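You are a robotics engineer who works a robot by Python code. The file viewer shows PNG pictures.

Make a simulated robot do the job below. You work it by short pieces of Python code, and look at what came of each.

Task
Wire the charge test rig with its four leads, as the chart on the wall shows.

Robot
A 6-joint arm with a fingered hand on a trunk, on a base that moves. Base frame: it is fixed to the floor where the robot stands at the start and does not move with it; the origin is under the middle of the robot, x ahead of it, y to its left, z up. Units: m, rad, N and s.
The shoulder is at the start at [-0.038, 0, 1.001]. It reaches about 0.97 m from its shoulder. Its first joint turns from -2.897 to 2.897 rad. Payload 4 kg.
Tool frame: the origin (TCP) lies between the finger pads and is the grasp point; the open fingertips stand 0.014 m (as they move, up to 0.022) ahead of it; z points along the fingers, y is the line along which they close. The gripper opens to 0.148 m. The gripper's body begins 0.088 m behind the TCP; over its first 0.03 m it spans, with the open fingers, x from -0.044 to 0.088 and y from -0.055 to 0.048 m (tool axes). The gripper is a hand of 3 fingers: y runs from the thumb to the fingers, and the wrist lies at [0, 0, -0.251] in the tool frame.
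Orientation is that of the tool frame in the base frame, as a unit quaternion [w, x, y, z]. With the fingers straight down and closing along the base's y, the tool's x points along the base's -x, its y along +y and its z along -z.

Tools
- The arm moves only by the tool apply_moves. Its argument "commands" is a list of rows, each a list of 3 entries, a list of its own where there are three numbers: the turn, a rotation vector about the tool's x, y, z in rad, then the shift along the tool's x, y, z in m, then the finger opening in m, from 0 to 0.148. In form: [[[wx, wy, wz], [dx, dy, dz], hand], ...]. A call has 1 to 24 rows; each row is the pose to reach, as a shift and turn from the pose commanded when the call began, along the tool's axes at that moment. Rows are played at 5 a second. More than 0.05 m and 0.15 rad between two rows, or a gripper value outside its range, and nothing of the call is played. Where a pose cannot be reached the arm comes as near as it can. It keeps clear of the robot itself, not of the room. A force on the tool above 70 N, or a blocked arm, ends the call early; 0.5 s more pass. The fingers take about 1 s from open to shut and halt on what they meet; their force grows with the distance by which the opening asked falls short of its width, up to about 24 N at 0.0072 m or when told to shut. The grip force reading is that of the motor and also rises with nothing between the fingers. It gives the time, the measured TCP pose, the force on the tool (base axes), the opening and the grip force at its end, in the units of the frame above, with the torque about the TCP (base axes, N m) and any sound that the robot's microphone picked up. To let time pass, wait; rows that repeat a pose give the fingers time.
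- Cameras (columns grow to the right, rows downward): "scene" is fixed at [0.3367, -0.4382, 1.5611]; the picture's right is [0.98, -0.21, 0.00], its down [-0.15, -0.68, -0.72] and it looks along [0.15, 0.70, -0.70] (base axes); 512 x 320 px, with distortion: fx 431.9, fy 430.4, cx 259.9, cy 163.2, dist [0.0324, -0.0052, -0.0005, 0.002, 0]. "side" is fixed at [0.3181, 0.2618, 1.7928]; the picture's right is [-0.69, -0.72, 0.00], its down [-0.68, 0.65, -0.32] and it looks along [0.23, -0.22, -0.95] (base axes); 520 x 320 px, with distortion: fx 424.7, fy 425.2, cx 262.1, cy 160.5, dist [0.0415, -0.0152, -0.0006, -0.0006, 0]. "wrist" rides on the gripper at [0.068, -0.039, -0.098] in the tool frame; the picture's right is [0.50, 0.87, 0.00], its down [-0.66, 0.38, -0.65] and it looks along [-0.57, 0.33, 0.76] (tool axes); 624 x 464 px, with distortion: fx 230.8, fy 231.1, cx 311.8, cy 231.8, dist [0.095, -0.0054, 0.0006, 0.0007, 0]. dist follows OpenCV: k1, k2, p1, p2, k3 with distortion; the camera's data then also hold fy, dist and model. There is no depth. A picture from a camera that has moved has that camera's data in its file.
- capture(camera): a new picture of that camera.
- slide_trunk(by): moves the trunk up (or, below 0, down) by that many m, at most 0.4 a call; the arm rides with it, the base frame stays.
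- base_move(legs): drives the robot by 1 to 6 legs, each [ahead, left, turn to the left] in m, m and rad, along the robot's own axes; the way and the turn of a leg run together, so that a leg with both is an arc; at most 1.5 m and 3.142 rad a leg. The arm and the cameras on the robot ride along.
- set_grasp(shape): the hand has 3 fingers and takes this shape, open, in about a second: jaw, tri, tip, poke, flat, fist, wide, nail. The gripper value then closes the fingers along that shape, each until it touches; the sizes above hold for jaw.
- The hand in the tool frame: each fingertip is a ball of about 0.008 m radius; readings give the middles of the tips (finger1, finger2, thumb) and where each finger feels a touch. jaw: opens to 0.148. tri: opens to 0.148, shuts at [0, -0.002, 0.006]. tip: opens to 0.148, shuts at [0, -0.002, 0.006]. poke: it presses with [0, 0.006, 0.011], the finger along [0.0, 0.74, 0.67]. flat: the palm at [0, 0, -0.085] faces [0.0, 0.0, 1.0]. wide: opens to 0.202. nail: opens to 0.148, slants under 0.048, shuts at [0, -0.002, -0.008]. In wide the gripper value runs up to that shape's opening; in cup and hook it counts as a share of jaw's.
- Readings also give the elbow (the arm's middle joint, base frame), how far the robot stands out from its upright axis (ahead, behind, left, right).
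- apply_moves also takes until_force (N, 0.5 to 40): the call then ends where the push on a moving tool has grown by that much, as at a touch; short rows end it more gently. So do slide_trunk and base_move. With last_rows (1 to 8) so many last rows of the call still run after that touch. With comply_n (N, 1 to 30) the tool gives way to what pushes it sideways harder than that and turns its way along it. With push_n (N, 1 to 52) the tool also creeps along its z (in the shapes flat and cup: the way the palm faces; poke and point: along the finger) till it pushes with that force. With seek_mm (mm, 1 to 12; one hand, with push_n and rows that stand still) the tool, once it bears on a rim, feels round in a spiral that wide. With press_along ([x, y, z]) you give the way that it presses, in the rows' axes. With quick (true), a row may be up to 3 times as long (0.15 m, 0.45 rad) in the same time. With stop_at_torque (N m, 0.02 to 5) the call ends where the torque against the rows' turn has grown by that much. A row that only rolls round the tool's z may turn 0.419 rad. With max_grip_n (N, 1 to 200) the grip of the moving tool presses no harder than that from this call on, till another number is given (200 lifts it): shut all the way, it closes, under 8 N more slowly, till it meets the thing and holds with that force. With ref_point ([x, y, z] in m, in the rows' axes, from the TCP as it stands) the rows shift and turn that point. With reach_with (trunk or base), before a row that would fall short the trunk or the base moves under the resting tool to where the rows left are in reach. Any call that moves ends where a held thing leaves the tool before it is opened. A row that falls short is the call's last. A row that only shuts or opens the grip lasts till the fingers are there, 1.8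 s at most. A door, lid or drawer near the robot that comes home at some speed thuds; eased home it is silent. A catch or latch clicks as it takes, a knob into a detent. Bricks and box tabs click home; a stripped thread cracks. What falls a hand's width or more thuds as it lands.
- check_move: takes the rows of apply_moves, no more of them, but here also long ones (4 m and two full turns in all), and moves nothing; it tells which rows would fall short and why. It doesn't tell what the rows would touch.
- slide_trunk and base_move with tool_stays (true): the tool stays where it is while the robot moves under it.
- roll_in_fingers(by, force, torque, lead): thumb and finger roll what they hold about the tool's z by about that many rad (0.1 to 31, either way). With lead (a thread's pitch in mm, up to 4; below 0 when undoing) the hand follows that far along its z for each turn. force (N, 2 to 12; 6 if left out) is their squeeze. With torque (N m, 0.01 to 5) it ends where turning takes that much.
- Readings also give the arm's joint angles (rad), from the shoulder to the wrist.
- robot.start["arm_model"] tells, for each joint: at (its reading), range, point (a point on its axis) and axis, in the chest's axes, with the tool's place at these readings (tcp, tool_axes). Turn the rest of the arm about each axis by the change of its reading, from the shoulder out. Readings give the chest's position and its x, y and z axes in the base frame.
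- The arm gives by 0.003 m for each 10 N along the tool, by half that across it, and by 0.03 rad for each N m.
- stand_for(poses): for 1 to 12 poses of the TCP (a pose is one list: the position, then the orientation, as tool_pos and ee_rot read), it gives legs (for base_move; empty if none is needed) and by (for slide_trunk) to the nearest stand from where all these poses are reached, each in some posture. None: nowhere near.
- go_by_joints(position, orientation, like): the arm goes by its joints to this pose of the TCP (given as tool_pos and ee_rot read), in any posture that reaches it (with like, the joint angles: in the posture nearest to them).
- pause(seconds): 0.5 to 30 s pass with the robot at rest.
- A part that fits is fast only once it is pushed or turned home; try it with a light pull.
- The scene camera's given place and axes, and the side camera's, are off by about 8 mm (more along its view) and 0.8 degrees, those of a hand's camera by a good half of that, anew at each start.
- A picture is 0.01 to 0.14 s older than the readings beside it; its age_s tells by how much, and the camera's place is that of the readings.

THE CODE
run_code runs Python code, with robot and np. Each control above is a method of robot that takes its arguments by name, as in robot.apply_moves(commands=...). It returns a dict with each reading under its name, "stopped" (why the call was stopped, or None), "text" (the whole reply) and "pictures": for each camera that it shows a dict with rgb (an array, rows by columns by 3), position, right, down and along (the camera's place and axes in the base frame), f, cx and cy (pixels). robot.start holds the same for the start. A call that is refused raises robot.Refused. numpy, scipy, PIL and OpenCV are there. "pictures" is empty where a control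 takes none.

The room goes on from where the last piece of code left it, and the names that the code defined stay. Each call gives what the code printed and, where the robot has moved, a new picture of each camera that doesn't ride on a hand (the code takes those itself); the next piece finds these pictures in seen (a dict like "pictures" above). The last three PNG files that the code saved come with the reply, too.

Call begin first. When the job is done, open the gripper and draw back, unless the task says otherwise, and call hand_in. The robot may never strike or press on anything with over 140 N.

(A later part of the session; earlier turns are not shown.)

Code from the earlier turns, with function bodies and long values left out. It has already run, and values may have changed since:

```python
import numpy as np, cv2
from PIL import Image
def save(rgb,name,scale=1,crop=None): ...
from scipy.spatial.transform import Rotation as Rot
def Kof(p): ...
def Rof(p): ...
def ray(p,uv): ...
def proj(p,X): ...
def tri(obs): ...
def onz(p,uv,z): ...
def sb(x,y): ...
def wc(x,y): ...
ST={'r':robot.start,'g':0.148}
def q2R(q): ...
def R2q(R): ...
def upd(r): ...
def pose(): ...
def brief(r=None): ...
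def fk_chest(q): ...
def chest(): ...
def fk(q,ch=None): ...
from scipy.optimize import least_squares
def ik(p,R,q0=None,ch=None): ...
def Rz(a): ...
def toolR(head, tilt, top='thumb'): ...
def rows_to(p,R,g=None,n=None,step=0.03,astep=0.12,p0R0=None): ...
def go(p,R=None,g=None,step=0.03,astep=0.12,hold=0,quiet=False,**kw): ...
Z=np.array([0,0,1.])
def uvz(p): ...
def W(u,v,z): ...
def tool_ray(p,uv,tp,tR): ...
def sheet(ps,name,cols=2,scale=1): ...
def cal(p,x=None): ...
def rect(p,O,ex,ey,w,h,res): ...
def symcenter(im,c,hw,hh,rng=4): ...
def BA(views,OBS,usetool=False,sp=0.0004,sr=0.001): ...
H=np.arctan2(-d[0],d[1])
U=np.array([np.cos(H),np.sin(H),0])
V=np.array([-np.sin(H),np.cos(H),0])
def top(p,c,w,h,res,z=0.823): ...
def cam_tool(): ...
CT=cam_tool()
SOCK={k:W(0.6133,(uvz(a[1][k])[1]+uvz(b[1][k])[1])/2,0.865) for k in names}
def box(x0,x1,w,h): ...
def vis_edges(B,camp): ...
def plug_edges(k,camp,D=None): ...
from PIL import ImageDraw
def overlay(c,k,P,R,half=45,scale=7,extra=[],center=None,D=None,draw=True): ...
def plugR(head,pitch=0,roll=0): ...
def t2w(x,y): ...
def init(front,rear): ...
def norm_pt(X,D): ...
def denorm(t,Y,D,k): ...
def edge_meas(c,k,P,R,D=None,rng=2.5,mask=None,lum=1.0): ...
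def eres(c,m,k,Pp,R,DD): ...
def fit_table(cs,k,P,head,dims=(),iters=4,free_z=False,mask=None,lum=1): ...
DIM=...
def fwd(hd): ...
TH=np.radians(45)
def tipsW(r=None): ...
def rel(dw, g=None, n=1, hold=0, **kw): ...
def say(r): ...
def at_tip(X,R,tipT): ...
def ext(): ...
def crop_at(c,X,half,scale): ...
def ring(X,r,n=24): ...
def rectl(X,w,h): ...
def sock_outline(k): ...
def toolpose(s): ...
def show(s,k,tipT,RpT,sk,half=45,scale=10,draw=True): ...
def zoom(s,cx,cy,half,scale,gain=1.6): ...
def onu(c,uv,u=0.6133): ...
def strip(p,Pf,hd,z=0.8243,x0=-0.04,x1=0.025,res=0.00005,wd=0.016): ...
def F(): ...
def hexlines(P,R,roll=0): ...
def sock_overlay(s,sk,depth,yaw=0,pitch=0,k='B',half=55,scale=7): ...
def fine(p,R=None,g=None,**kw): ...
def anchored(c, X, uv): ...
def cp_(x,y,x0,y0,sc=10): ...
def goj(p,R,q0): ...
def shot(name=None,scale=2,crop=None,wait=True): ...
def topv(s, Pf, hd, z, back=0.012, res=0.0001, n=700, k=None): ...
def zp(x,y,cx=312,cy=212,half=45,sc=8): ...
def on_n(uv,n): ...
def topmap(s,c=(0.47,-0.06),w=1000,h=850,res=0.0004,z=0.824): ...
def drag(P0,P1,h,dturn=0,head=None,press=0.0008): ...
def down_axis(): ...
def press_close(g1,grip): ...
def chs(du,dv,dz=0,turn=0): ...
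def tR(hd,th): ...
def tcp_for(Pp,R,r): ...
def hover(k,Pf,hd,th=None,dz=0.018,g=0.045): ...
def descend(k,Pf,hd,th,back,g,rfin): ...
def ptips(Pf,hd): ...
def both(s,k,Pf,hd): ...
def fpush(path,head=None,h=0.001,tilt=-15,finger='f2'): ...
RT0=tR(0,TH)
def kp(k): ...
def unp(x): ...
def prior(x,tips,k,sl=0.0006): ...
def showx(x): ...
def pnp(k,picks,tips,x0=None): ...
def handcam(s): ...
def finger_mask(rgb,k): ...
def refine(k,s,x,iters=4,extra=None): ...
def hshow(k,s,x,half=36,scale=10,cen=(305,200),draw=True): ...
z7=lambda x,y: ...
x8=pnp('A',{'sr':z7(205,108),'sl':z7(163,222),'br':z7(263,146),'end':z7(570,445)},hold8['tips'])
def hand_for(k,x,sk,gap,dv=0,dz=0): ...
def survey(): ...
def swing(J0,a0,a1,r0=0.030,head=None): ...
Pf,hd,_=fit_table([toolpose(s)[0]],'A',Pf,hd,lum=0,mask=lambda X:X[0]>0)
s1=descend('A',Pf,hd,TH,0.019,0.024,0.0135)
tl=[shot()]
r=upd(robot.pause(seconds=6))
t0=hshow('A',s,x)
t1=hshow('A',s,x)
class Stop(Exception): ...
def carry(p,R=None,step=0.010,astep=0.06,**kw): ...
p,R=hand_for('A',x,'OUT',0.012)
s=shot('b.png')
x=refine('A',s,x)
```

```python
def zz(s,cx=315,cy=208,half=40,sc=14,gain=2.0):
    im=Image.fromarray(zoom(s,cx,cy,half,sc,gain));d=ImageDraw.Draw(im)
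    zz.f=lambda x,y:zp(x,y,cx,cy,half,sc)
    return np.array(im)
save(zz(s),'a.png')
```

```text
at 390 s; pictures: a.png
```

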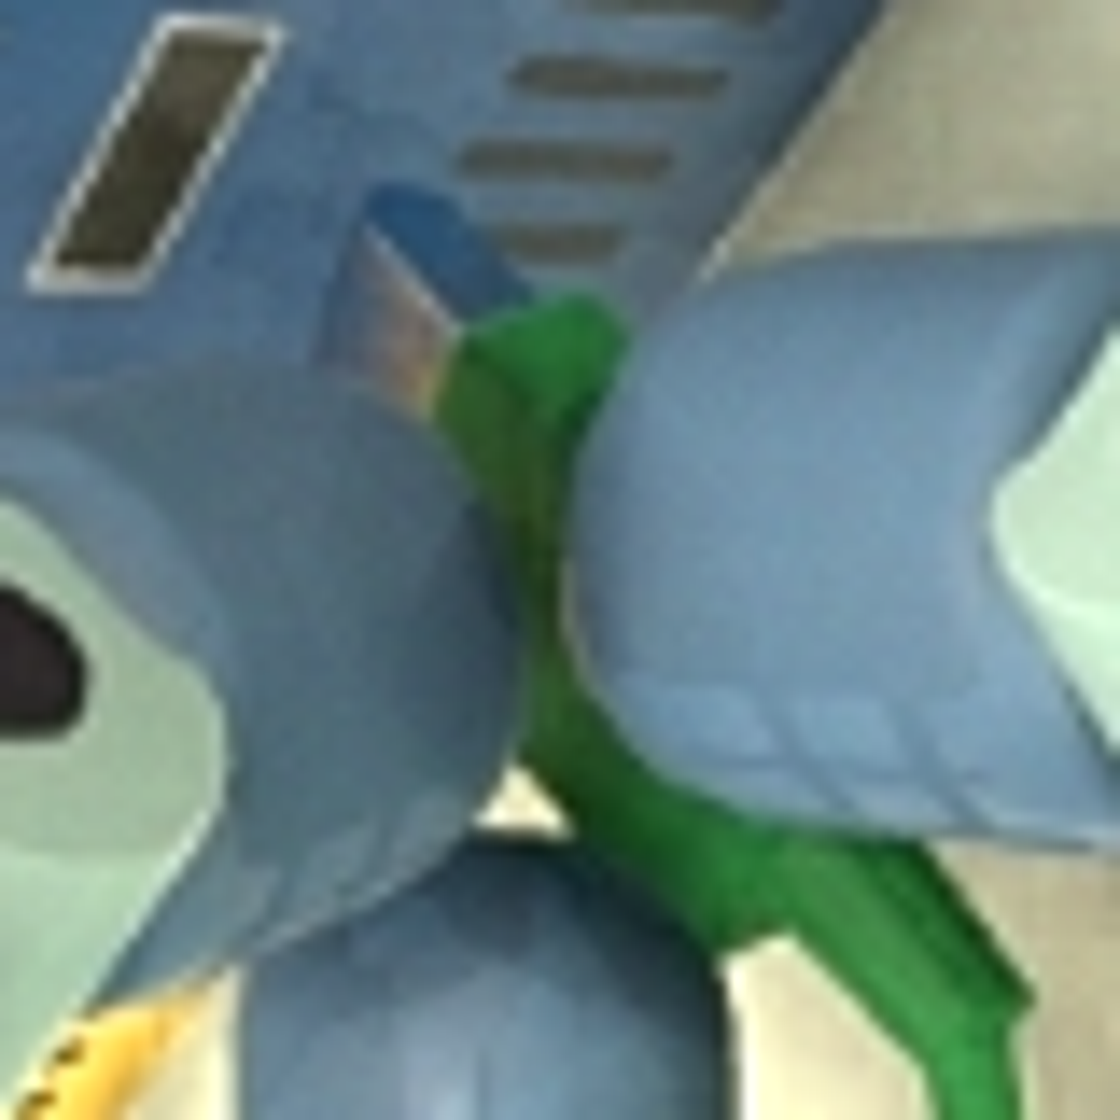

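```python
def kp(k):
    D=DIM[k];e=.0004
    return {'sr':[D['ml'],-D['mw']/2,D['mh']/2],'sl':[D['ml'],D['mw']/2,D['mh']/2],'srb':[D['ml'],-D['mw']/2,-D['mh']/2],
            'br':[0,-D['w']/2+e,D['h']/2-e],'brb':[0,-D['w']/2+e,-D['h']/2+e],'bl':[0,D['w']/2-e,D['h']/2-e],'rl':[-D['L']+e,D['w']/2-e,D['h']/2-e],
            'tip':[D['ml'],0,0],'end':[-D['L']-0.010,0,0],'r0':[0,-D['mw']/2,D['mh']/2],'l0':[0,D['mw']/2,D['mh']/2],'base':[0,0,0]}
def prior(x,tips,k,sl=0.0006):
    m=RT0@(tips[0]+tips[1])/2;Rp=plugR(*x[3:6]);q=x[:3]+Rp[:,0]*(m[0]-x[0])/Rp[0,0]+Rp[:,2]*0.002
    return np.array([(q[1]-m[1])/sl,x[3]/0.09,x[4]/0.4,x[5]/(0.001 if k=='B' else 0.3)])
def pnp(k,picks,tips,x0=None,lines=[],extra=None):
    K=kp(k);X=np.array([K[n] for n in picks]);uv=np.array(list(picks.values()))
    def f(x):
        P_,R_=unp(x);res=[((proj(CT,X@R_.T+P_)-uv)/0.6).ravel()]
        for a_,b_,q in lines:
            u2=proj(CT,np.array([K[a_],K[b_]])@R_.T+P_);t=u2[1]-u2[0];t/=np.linalg.norm(t);d=np.array(q)-u2[0];res.append([(t[0]*d[1]-t[1]*d[0])/0.4])
        return np.concatenate(res+[prior(x,tips,k),extra(x) if extra else []])
    s=least_squares(f,np.array([0.02,0,-0.012,0,0,0]) if x0 is None else x0,x_scale=[.001]*3+[.02]*3);showx(s.x);print('  res',s.fun.round(1))
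    print('  sd',(np.sqrt(np.diag(np.linalg.inv(s.jac.T@s.jac)))*[1000,1000,1000,57,57,57]).round(1));return s.x
f=zz.f
PK={'sr':f(365,220),'srb':f(440,188),'br':f(468,330),'brb':f(590,297),'rl':f(722,948),'end':f(978,1030)};LN=[('sr','sl',f(315,355)),('bl','rl',f(530,765)),('br','bl',f(432,415))]
x=pnp('A',PK,s['tips'],lines=LN)
save(hshow('A',s,x,40,14,(315,208)),'a.png')
```

```text
plug in hand: front face fwd/left/up mm [ 19.7   2.  -17. ] yaw,pitch,roll deg [  3.8  -5.8 -17.6]
  res [-1.3 -1.1  0.1  0.  -0.7 -0.2  0.3 -0.9 -2.   2.9  1.4 -1.4  0.7  0.4
  0.8  1.4  0.7 -0.3 -1. ]
  sd [0.4 0.4 0.7 0.9 1.1 1.7]
at 390 s; pictures: a.png
```

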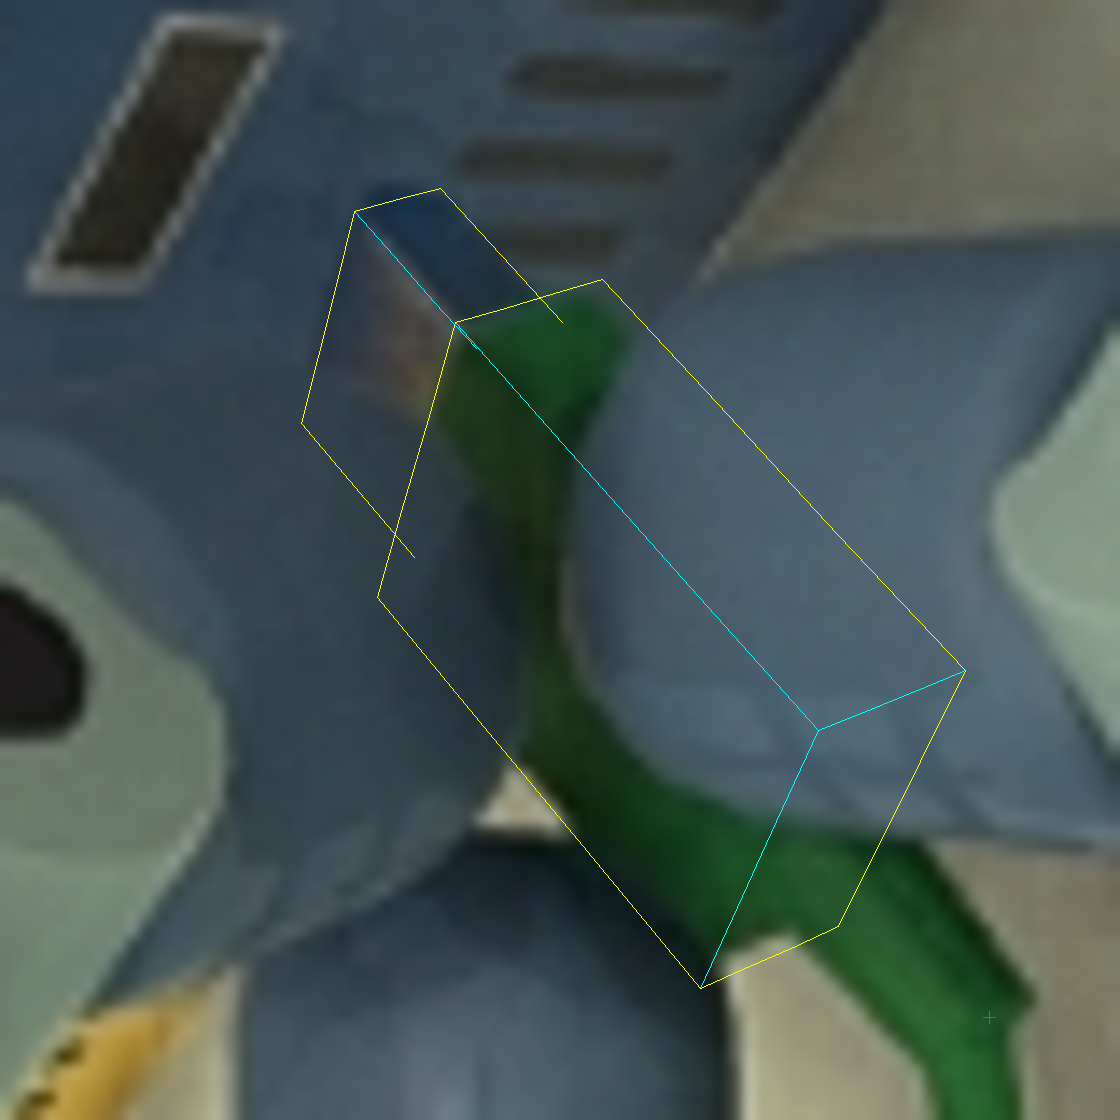

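```python
def sockshow(k,s,x,sk,half=32,scale=14,cen=(303,195),draw=True,gain=1.8):
    c,pt,Rt=toolpose(s);P_,R_=unp(x);Pw,Rw=pt+Rt@P_,Rt@R_;tip=Pw+Rw[:,0]*DIM[k]['ml']
    print('  tip rel socket mm',((uvz(tip)-uvz(SOCK[sk]))*1000).round(1),'yaw,-pitch,roll',np.degrees(Rot.from_matrix(plugR(H).T@Rw).as_euler('ZYX')).round(1))
    c=dict(c,rgb=np.clip(c['rgb']*gain,0,255).astype('u1'));o,d=ray(c,cen)
    sockshow.f=lambda x_,y_:(overlay.o[0]+(x_+.5)/scale-.5,overlay.o[1]+(y_+.5)/scale-.5)
    return overlay(c,k,Pw,Rw,half,scale,extra=[sock_outline(sk)] if draw else [],center=o+d*0.1,draw=draw)
def pair(k,s,x,sk,name='a.png',**kw): sheet([sockshow(k,s,x,sk,draw=False,**kw),sockshow(k,s,x,sk,**kw)],name)
p,R=hand_for('A',x,'OUT',0.012);print(ik(p,R));carry(p,R,step=0.004,astep=0.04)
p,R=hand_for('A',x,'OUT',0.004);carry(p,R,step=0.003,until_force=1.5)
s=shot();say(ST['r']);pair('A',s,x,'OUT')
```

```text
(array([-0.3671,  0.0866,  0.    ,  1.8826, -1.4012,  0.1936, -1.3031]), 1.0365659474874474e-11)
  ! ['touch: [[0.007, 0.0055, 0.0087], [-0.0094, 0.0079, 0.0135], -]']
  ! ['touch: [[0.007, 0.006, 0.0095], [-0.0088, 0.0077, 0.0131], -]']
  uvz [ 0.5789 -0.1226  0.8802] F(uvz) [-0.  -0.4 -0.2] mean w 0.0179 ff 7.5 ['touch: [[0.0067, 0.0061, 0.0092], [-0.0085, 0.0081, 0.0126], -]']
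  tip rel socket mm [-3.4 -0.6  1.6] yaw,-pitch,roll [ 0.2 -0.3  0.2]
  tip rel socket mm [-3.4 -0.6  1.6] yaw,-pitch,roll [ 0.2 -0.3  0.2]
at 394 s; pictures: scene, side, a.png
```

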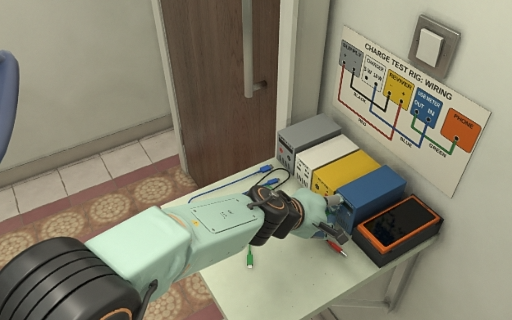

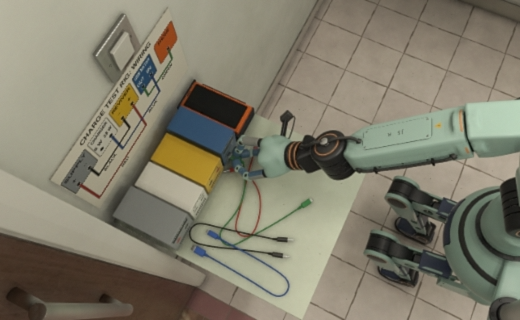

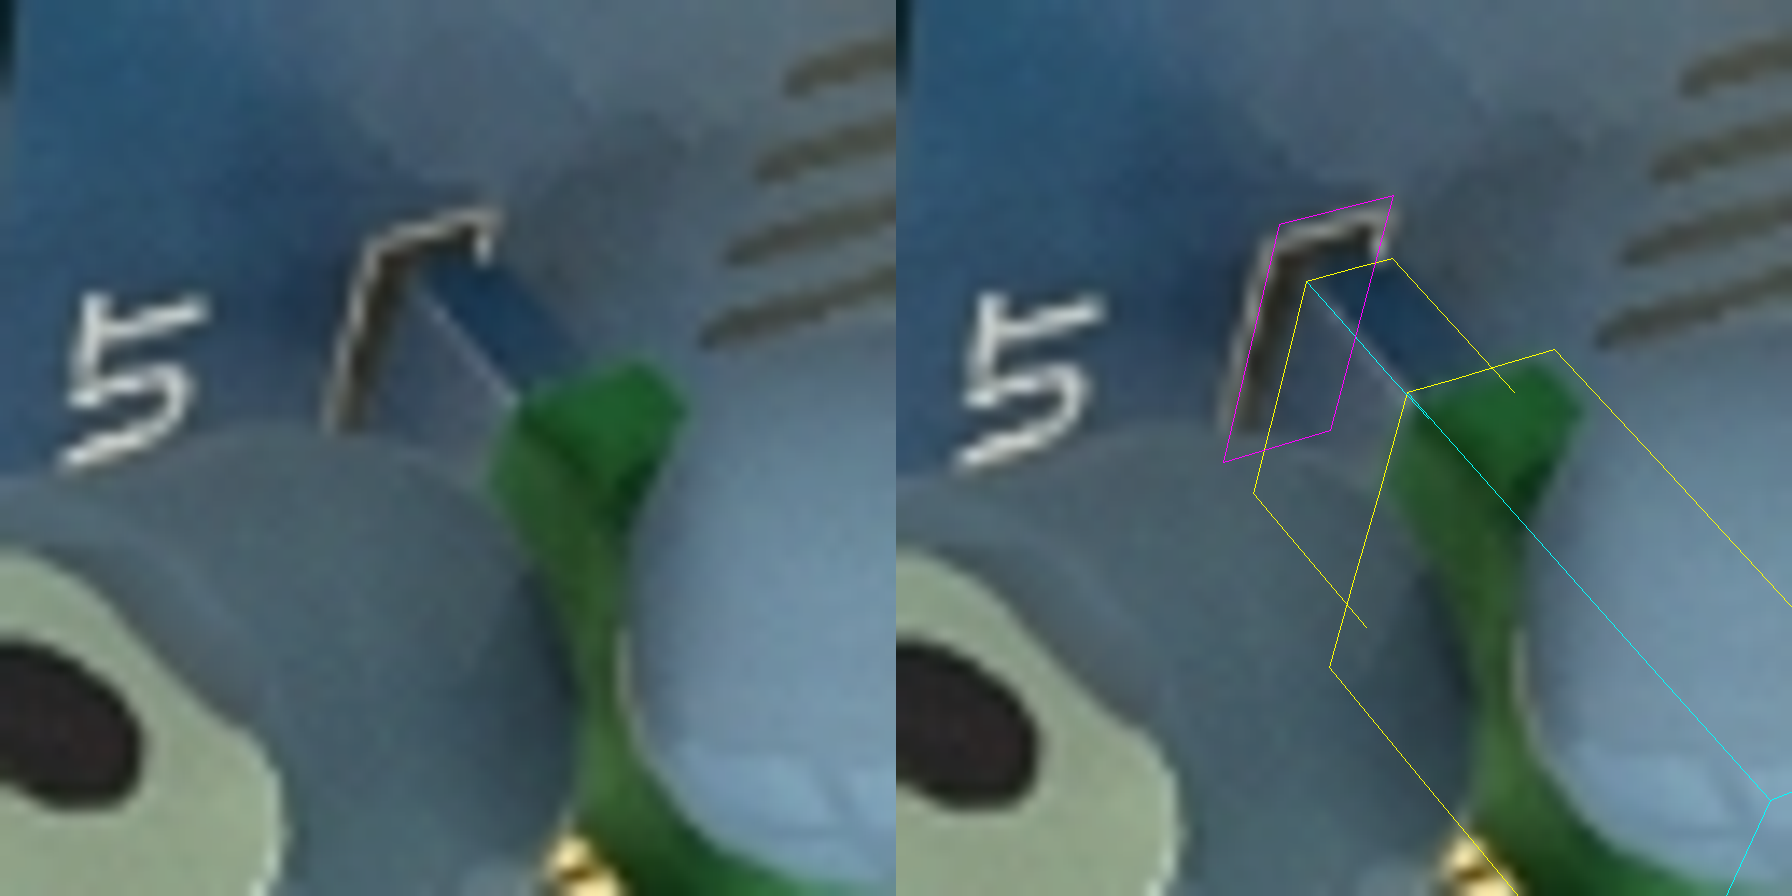

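```python
rel(-Z*0.0014+V*0.0009)
r=rel(U*0.007,n=12,until_force=1.8)
s=shot();say(ST['r']);pair('A',s,x,'OUT')
```

```text
uvz [ 0.5815 -0.1225  0.8784] F(uvz) [ 0.2 -0.5 -0.7]  w 0.0179 ff 6.8 ['touch: [[0.0068, 0.0053, 0.0093], [-0.0086, 0.0078, 0.0125], -]']
  uvz [ 0.5838 -0.1235  0.8771] F(uvz) [-0.5 -0.4 -0.1]  w 0.0179 ff 7.6 ['touch: [[0.0072, 0.0061, 0.0102], [-0.0088, 0.0085, 0.0133], -]', "stopped in row 8: the force on the tool changed by as much as was asked; the commanded pose now lies on the row's line, as far along as the tool got"]
  uvz [ 0.5838 -0.1235  0.8771] F(uvz) [-0.4 -0.2 -0.2] mean w 0.0179 ff 6.4 ['touch: [[0.0072, 0.0062, 0.0099], [-0.0088, 0.0082, 0.0127], -]']
  tip rel socket mm [ 0.5 -0.5 -1.6] yaw,-pitch,roll [ 0.1 -0.2  0.2]
  tip rel socket mm [ 0.5 -0.5 -1.6] yaw,-pitch,roll [ 0.1 -0.2  0.2]
at 397 s; pictures: scene, side, a.png
```

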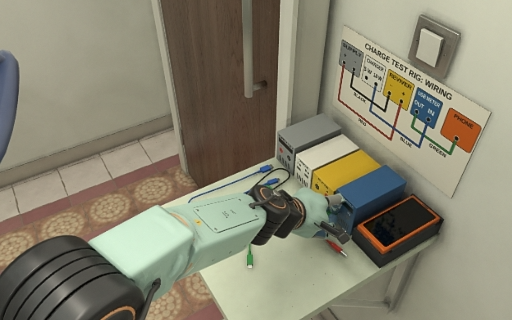

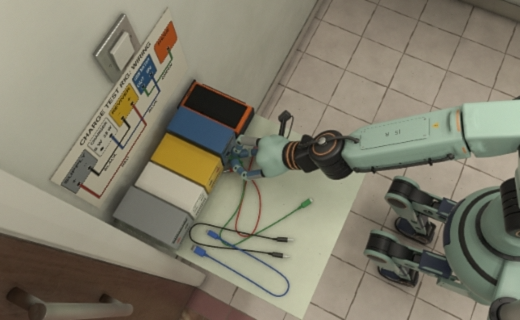

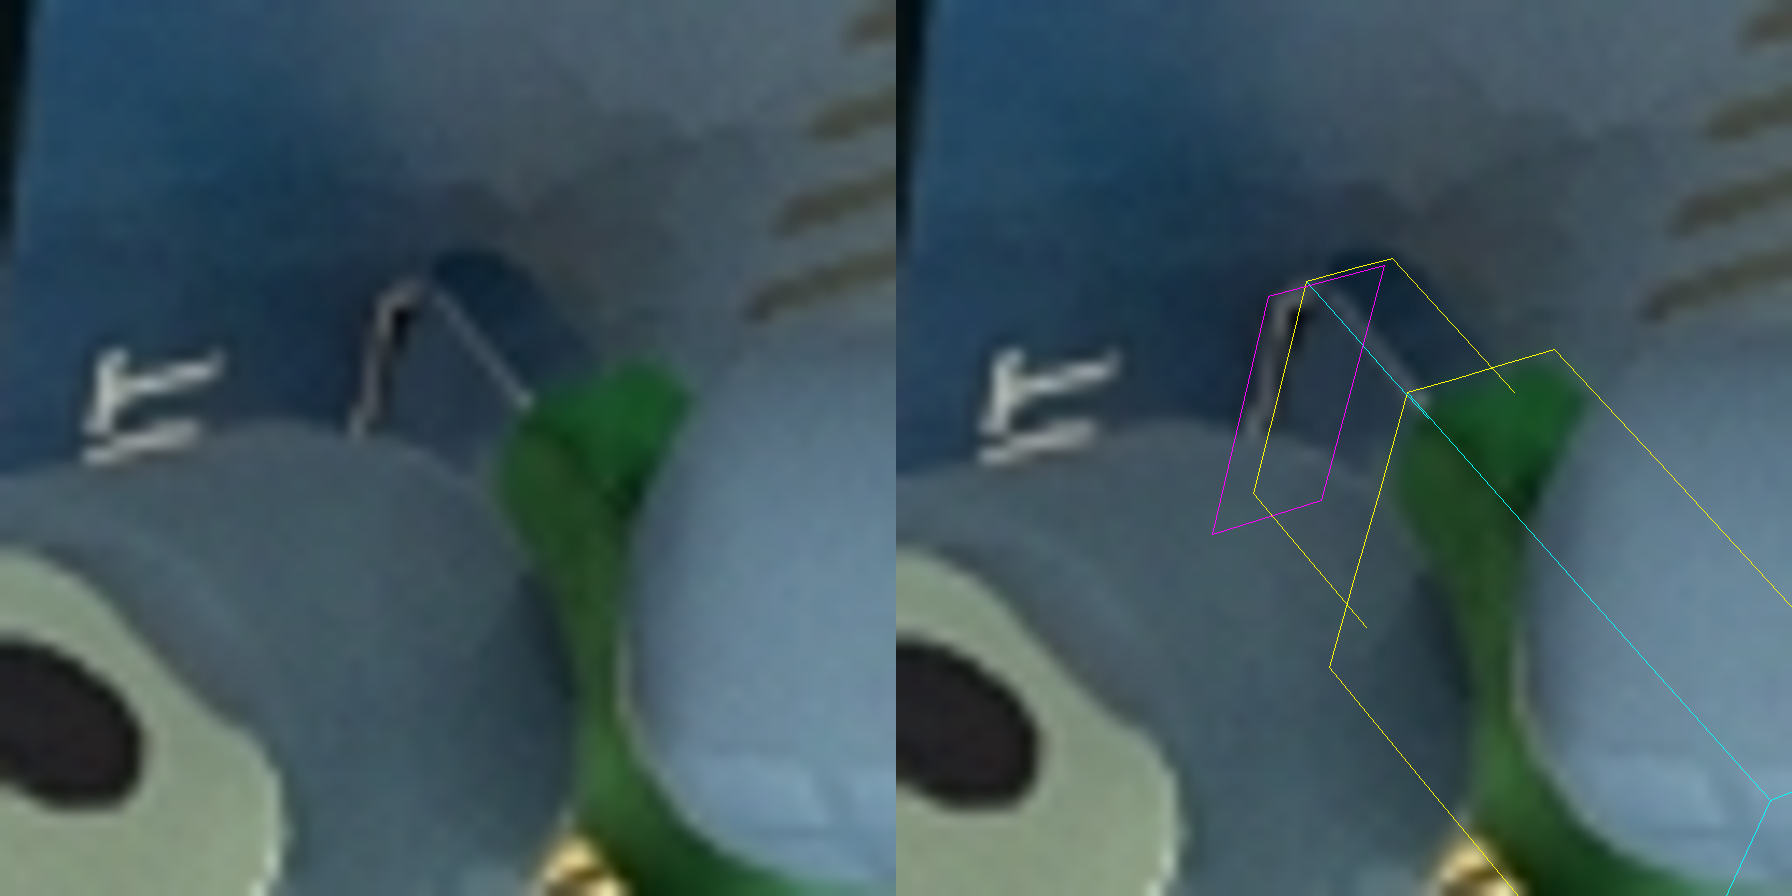

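```python
rel(-U*0.0012)
rel(Z*0.0015+V*0.0015)
s0=shot();t0=sockshow('A',s0,x,'OUT',draw=False)
r=rel(U*0.005,n=10,until_force=2.5)
s=shot();say(ST['r']);sheet([t0,sockshow('A',s,x,'OUT',draw=False)],'a.png')
```

```text
uvz [ 0.5821 -0.1227  0.8781] F(uvz) [ 0.2  0.7 -0.4]  w 0.0179 ff 6.7 ['touch: [[0.0073, 0.0069, 0.0097], [-0.0093, 0.0073, 0.0129], -]']
  uvz [ 0.5815 -0.1212  0.8798] F(uvz) [0.5 0.  0. ]  w 0.0179 ff 6.8 ['touch: [[0.0072, 0.0063, 0.0109], [-0.0093, 0.0077, 0.0129], -]']
  tip rel socket mm [-1.3  1.8  0.8] yaw,-pitch,roll [ 0.2 -0.3  0.2]
  uvz [ 0.587  -0.1215  0.8792] F(uvz) [-1.7 -0.7 -0.2]  w 0.0177 ff 7.1 ['touch: [[0.0075, 0.0066, 0.0111], [-0.0087, 0.0088, 0.0131], -]']
  uvz [ 0.587  -0.1216  0.8792] F(uvz) [-1.1 -0.  -0. ] mean w 0.0176 ff 7.2 ['touch: [[0.0064, 0.006, 0.0113], [-0.0095, 0.009, 0.0128], -]']
  tip rel socket mm [3.7 1.8 0.2] yaw,-pitch,roll [ 0.1 -0.3  0.3]
at 401 s; pictures: scene, side, a.png
```

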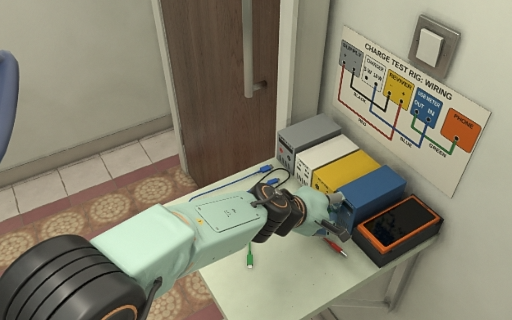

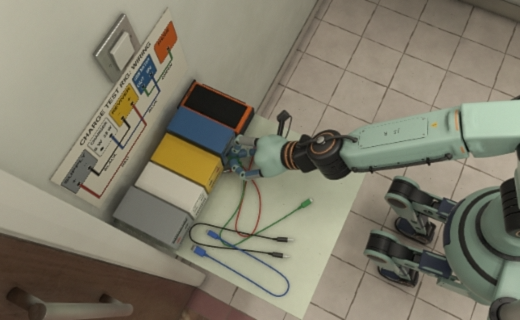

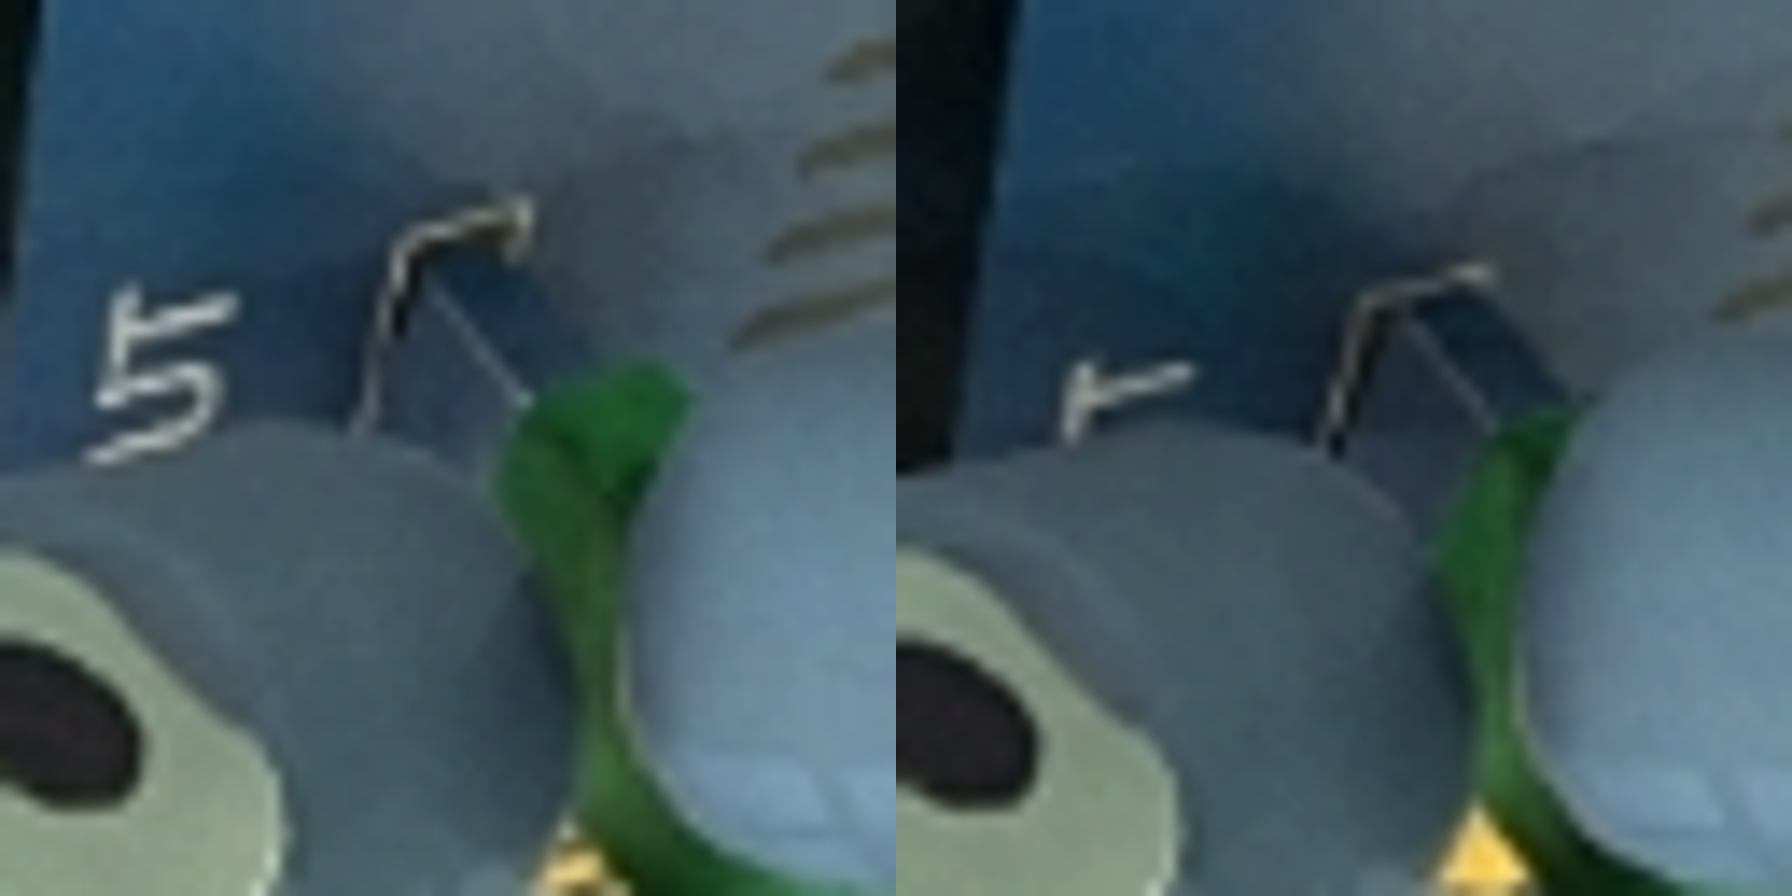

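```python
import inspect, time
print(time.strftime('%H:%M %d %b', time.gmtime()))
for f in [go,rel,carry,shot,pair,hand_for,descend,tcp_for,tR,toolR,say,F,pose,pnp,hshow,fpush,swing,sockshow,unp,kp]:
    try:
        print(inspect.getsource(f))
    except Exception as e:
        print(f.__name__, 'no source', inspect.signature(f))
s=shot('w')
pair('A',s,x,'OUT')
print(x)
```

```text
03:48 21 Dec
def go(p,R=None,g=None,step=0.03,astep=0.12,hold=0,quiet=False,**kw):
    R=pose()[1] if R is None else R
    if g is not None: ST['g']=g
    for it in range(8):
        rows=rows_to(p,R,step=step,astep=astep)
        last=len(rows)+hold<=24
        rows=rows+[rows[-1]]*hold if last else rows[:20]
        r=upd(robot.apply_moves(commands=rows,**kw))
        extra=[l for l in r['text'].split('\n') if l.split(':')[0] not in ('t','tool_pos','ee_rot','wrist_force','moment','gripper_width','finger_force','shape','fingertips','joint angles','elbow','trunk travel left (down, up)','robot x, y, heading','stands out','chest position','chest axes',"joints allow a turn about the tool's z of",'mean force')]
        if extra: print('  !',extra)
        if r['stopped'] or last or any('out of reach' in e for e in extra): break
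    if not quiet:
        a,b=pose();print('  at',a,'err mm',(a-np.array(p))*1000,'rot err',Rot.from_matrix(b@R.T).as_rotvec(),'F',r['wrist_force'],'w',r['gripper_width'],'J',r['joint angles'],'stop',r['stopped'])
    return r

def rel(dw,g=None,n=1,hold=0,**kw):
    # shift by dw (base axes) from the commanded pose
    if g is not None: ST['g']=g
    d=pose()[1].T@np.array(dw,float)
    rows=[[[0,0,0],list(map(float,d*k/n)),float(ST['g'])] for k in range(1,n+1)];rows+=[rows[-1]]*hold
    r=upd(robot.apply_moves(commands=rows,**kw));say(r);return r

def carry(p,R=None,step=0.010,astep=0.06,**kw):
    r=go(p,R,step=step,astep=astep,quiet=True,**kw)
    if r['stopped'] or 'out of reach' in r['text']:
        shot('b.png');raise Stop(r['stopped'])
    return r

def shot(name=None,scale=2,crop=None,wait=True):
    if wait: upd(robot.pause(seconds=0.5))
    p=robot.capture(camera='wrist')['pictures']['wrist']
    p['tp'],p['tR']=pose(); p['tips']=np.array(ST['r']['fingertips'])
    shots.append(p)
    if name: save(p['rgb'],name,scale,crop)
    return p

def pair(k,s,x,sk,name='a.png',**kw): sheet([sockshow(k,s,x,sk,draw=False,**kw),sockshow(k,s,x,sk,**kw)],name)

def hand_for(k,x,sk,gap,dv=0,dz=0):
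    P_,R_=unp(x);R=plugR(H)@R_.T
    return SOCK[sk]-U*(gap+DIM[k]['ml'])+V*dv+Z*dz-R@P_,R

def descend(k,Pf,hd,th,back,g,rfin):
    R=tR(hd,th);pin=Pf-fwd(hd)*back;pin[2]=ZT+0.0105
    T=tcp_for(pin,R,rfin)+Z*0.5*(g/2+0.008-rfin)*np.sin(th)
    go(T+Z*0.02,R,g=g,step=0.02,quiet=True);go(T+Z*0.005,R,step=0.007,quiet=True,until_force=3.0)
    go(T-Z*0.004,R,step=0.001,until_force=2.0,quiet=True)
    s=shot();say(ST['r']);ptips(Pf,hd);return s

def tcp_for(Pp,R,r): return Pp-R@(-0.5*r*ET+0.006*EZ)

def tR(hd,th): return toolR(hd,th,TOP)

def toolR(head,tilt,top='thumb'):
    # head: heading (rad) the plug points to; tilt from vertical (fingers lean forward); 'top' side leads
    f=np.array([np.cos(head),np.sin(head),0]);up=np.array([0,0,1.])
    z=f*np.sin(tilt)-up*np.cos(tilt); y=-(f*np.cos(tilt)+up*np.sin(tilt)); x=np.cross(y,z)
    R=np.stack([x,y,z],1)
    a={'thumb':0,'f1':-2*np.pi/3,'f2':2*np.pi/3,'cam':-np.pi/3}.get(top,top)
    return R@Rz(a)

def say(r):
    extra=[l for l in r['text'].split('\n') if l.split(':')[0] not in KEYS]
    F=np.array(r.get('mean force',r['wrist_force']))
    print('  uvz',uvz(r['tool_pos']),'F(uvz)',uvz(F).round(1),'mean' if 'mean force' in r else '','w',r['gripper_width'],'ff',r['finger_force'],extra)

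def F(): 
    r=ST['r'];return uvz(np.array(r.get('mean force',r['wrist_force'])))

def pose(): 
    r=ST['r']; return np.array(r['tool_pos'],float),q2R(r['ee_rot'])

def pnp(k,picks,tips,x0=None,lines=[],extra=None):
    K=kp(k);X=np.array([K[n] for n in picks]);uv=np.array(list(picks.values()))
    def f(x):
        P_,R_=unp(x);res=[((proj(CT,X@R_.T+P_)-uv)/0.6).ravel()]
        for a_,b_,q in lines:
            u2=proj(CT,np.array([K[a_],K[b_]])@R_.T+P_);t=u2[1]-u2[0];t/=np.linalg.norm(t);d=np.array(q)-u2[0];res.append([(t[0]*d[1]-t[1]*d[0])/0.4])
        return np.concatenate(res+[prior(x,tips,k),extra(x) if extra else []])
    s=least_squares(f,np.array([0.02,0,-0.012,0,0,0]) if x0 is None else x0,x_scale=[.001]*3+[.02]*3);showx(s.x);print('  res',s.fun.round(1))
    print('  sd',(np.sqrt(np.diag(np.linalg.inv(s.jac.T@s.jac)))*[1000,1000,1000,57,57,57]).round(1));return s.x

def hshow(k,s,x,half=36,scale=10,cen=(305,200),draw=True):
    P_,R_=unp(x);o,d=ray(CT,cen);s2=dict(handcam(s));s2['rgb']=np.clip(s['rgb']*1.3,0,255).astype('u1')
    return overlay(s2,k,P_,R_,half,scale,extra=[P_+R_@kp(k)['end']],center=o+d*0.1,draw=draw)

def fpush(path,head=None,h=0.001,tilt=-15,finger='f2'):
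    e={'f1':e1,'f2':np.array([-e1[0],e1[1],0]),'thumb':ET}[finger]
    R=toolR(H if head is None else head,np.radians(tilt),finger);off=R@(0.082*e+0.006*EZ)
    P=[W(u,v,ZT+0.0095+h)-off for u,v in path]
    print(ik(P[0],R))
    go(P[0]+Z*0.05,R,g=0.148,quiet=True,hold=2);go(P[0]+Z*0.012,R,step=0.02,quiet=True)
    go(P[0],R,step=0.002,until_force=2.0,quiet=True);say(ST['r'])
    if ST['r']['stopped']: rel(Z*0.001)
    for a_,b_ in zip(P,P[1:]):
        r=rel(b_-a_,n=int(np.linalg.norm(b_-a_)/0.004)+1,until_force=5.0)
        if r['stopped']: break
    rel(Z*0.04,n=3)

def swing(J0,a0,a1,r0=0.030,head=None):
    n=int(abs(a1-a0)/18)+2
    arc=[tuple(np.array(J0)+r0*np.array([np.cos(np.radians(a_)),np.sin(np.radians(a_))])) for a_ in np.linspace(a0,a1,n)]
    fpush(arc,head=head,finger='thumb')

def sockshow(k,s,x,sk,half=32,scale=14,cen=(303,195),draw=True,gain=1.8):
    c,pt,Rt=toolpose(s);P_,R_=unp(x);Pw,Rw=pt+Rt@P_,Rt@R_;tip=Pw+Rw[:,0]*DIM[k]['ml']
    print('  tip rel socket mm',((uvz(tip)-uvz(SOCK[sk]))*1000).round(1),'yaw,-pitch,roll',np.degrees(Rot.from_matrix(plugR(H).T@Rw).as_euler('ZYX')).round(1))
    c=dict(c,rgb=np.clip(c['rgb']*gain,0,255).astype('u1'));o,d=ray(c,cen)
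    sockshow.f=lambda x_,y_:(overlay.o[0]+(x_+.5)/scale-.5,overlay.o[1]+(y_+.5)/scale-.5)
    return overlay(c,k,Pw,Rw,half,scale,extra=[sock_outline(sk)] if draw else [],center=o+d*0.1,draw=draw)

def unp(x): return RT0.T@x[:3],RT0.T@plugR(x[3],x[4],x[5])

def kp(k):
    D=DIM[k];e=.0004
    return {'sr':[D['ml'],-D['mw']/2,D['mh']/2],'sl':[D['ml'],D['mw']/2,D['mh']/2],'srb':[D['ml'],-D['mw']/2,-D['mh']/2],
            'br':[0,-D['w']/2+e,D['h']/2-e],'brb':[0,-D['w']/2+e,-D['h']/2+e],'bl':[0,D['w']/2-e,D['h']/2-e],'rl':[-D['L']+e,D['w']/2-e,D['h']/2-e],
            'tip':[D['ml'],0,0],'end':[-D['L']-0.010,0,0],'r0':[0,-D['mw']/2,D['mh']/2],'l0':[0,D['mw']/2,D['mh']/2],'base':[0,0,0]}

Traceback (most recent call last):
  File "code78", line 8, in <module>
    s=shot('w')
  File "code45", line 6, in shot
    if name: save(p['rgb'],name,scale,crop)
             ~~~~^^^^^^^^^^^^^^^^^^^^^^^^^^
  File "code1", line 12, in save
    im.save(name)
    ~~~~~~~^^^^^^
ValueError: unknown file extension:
at 402 s; pictures: scene, side
```

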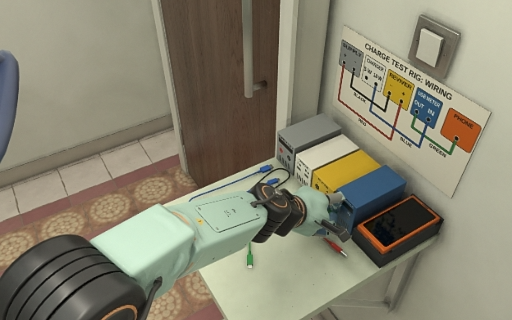

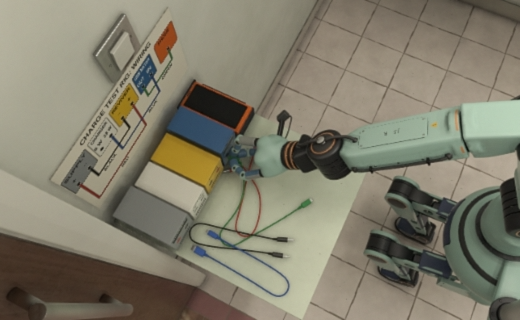

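```python
s=shot('b.png')
pair('A',s,x,'OUT')
print(x); print(ST['r']['text'])
```

```text
tip rel socket mm [3.8 1.8 0.3] yaw,-pitch,roll [ 0.1 -0.3  0.3]
  tip rel socket mm [3.8 1.8 0.3] yaw,-pitch,roll [ 0.1 -0.3  0.3]
[ 0.0197  0.002  -0.017   0.0655 -0.1005 -0.3069]
t: 402.5
tool_pos: [0.5936, 0.0835, 0.8793]
ee_rot: [-0.418, 0.675, -0.592, 0.137]
wrist_force: [-1.6, -0.3, -0.8]
mean force: [-0.68, -0.89, 0.06]
moment: [-0.02, 0.03, -0.02]
gripper_width: 0.0176
finger_force: 7.2
shape: tip
fingertips: [[0.011, 0.0025, 0.0034], [-0.0125, 0.0057, 0.0036], [0.0001, -0.0097, 0.0019]]
touch: [[0.0069, 0.0059, 0.0104], [-0.0083, 0.0091, 0.0128], -]
joint angles: [-0.36, 0.119, 0.0, 1.834, -1.335, 0.185, -1.374]
elbow: [0.1989, -0.2234, 1.1984]
trunk travel left (down, up): [-0.017, 0.3]
robot x, y, heading: [0.0663, -0.3045, 0.35]
stands out: [0.643, 0.31, 0.348, 0.26]
chest position: [0.026, -0.3173, 0.87]
chest axes: [[0.9115, 0.3317, -0.243], [-0.342, 0.9397, 0.0], [0.2284, 0.0831, 0.97]]
at 402 s; pictures: scene, side, b.png, a.png
```

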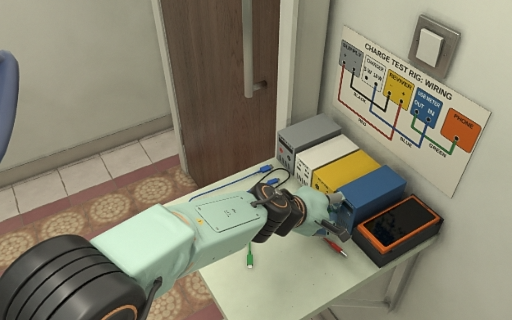

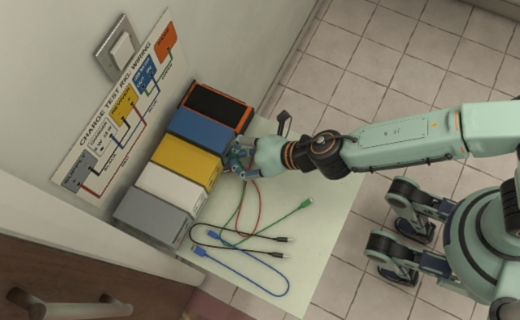

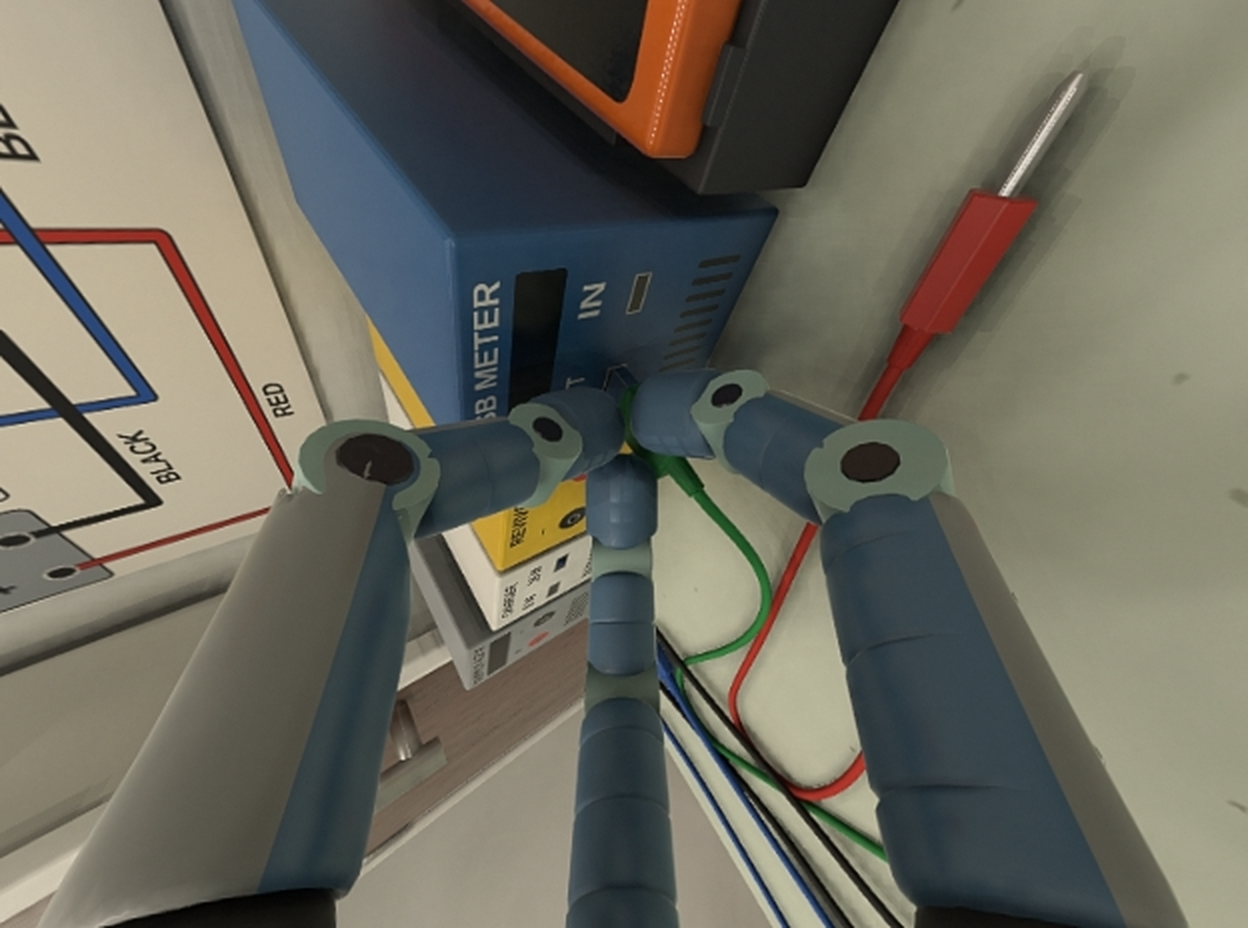

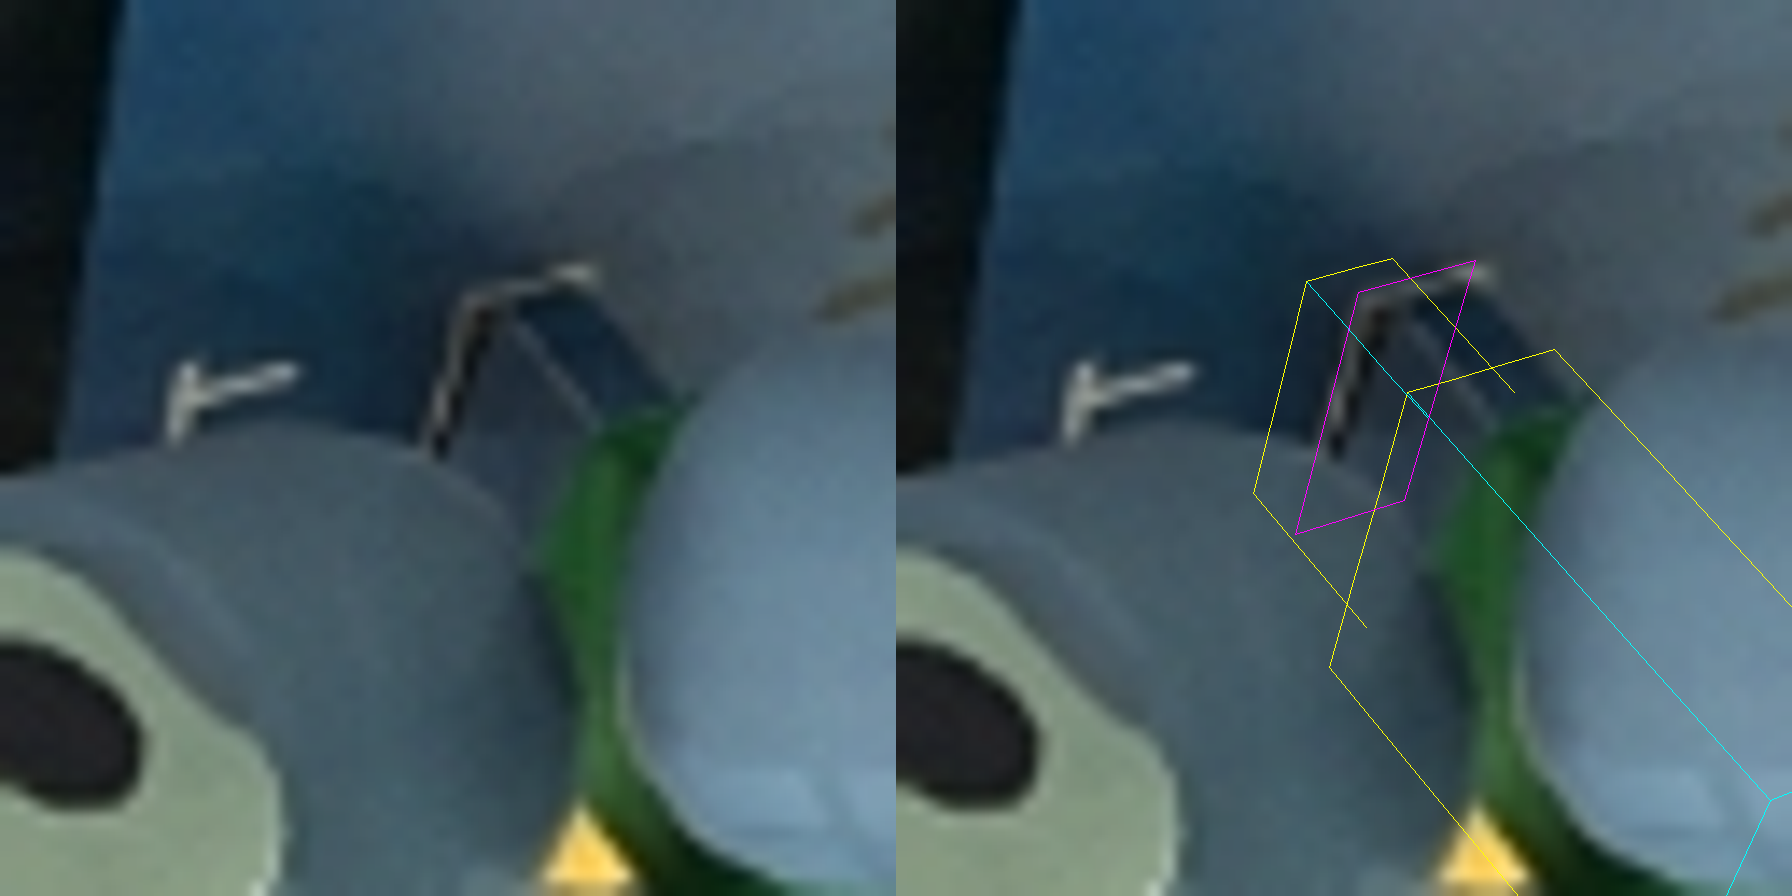

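```python
rel(-U*0.0007+Z*0.001,n=2,hold=2)
s=shot()
def zp(s,cx=305,cy=195,half=32,sc=14,gain=1.8):
    return zoom(s,cx,cy,half,sc,gain)
print(ST['r']['touch'],ST['r']['fingertips'])
pair('A',s,x,'OUT')
```

```text
uvz [ 0.5851 -0.1219  0.8808] F(uvz) [-0.5 -0.2 -0.8] mean w 0.0174 ff 6.9 ['touch: [[0.0064, 0.006, 0.0111], [-0.01, 0.0091, 0.0118], -]']
[[0.0065, 0.0062, 0.0102], [-0.0094, 0.008, 0.0122], None] [[0.011, 0.0025, 0.0034], [-0.0125, 0.0057, 0.0036], [0.0001, -0.0097, 0.0019]]
  tip rel socket mm [2.4 1.6 1.7] yaw,-pitch,roll [ 0.1 -0.1  0.2]
  tip rel socket mm [2.4 1.6 1.7] yaw,-pitch,roll [ 0.1 -0.1  0.2]
at 404 s; pictures: scene, side, a.png
```

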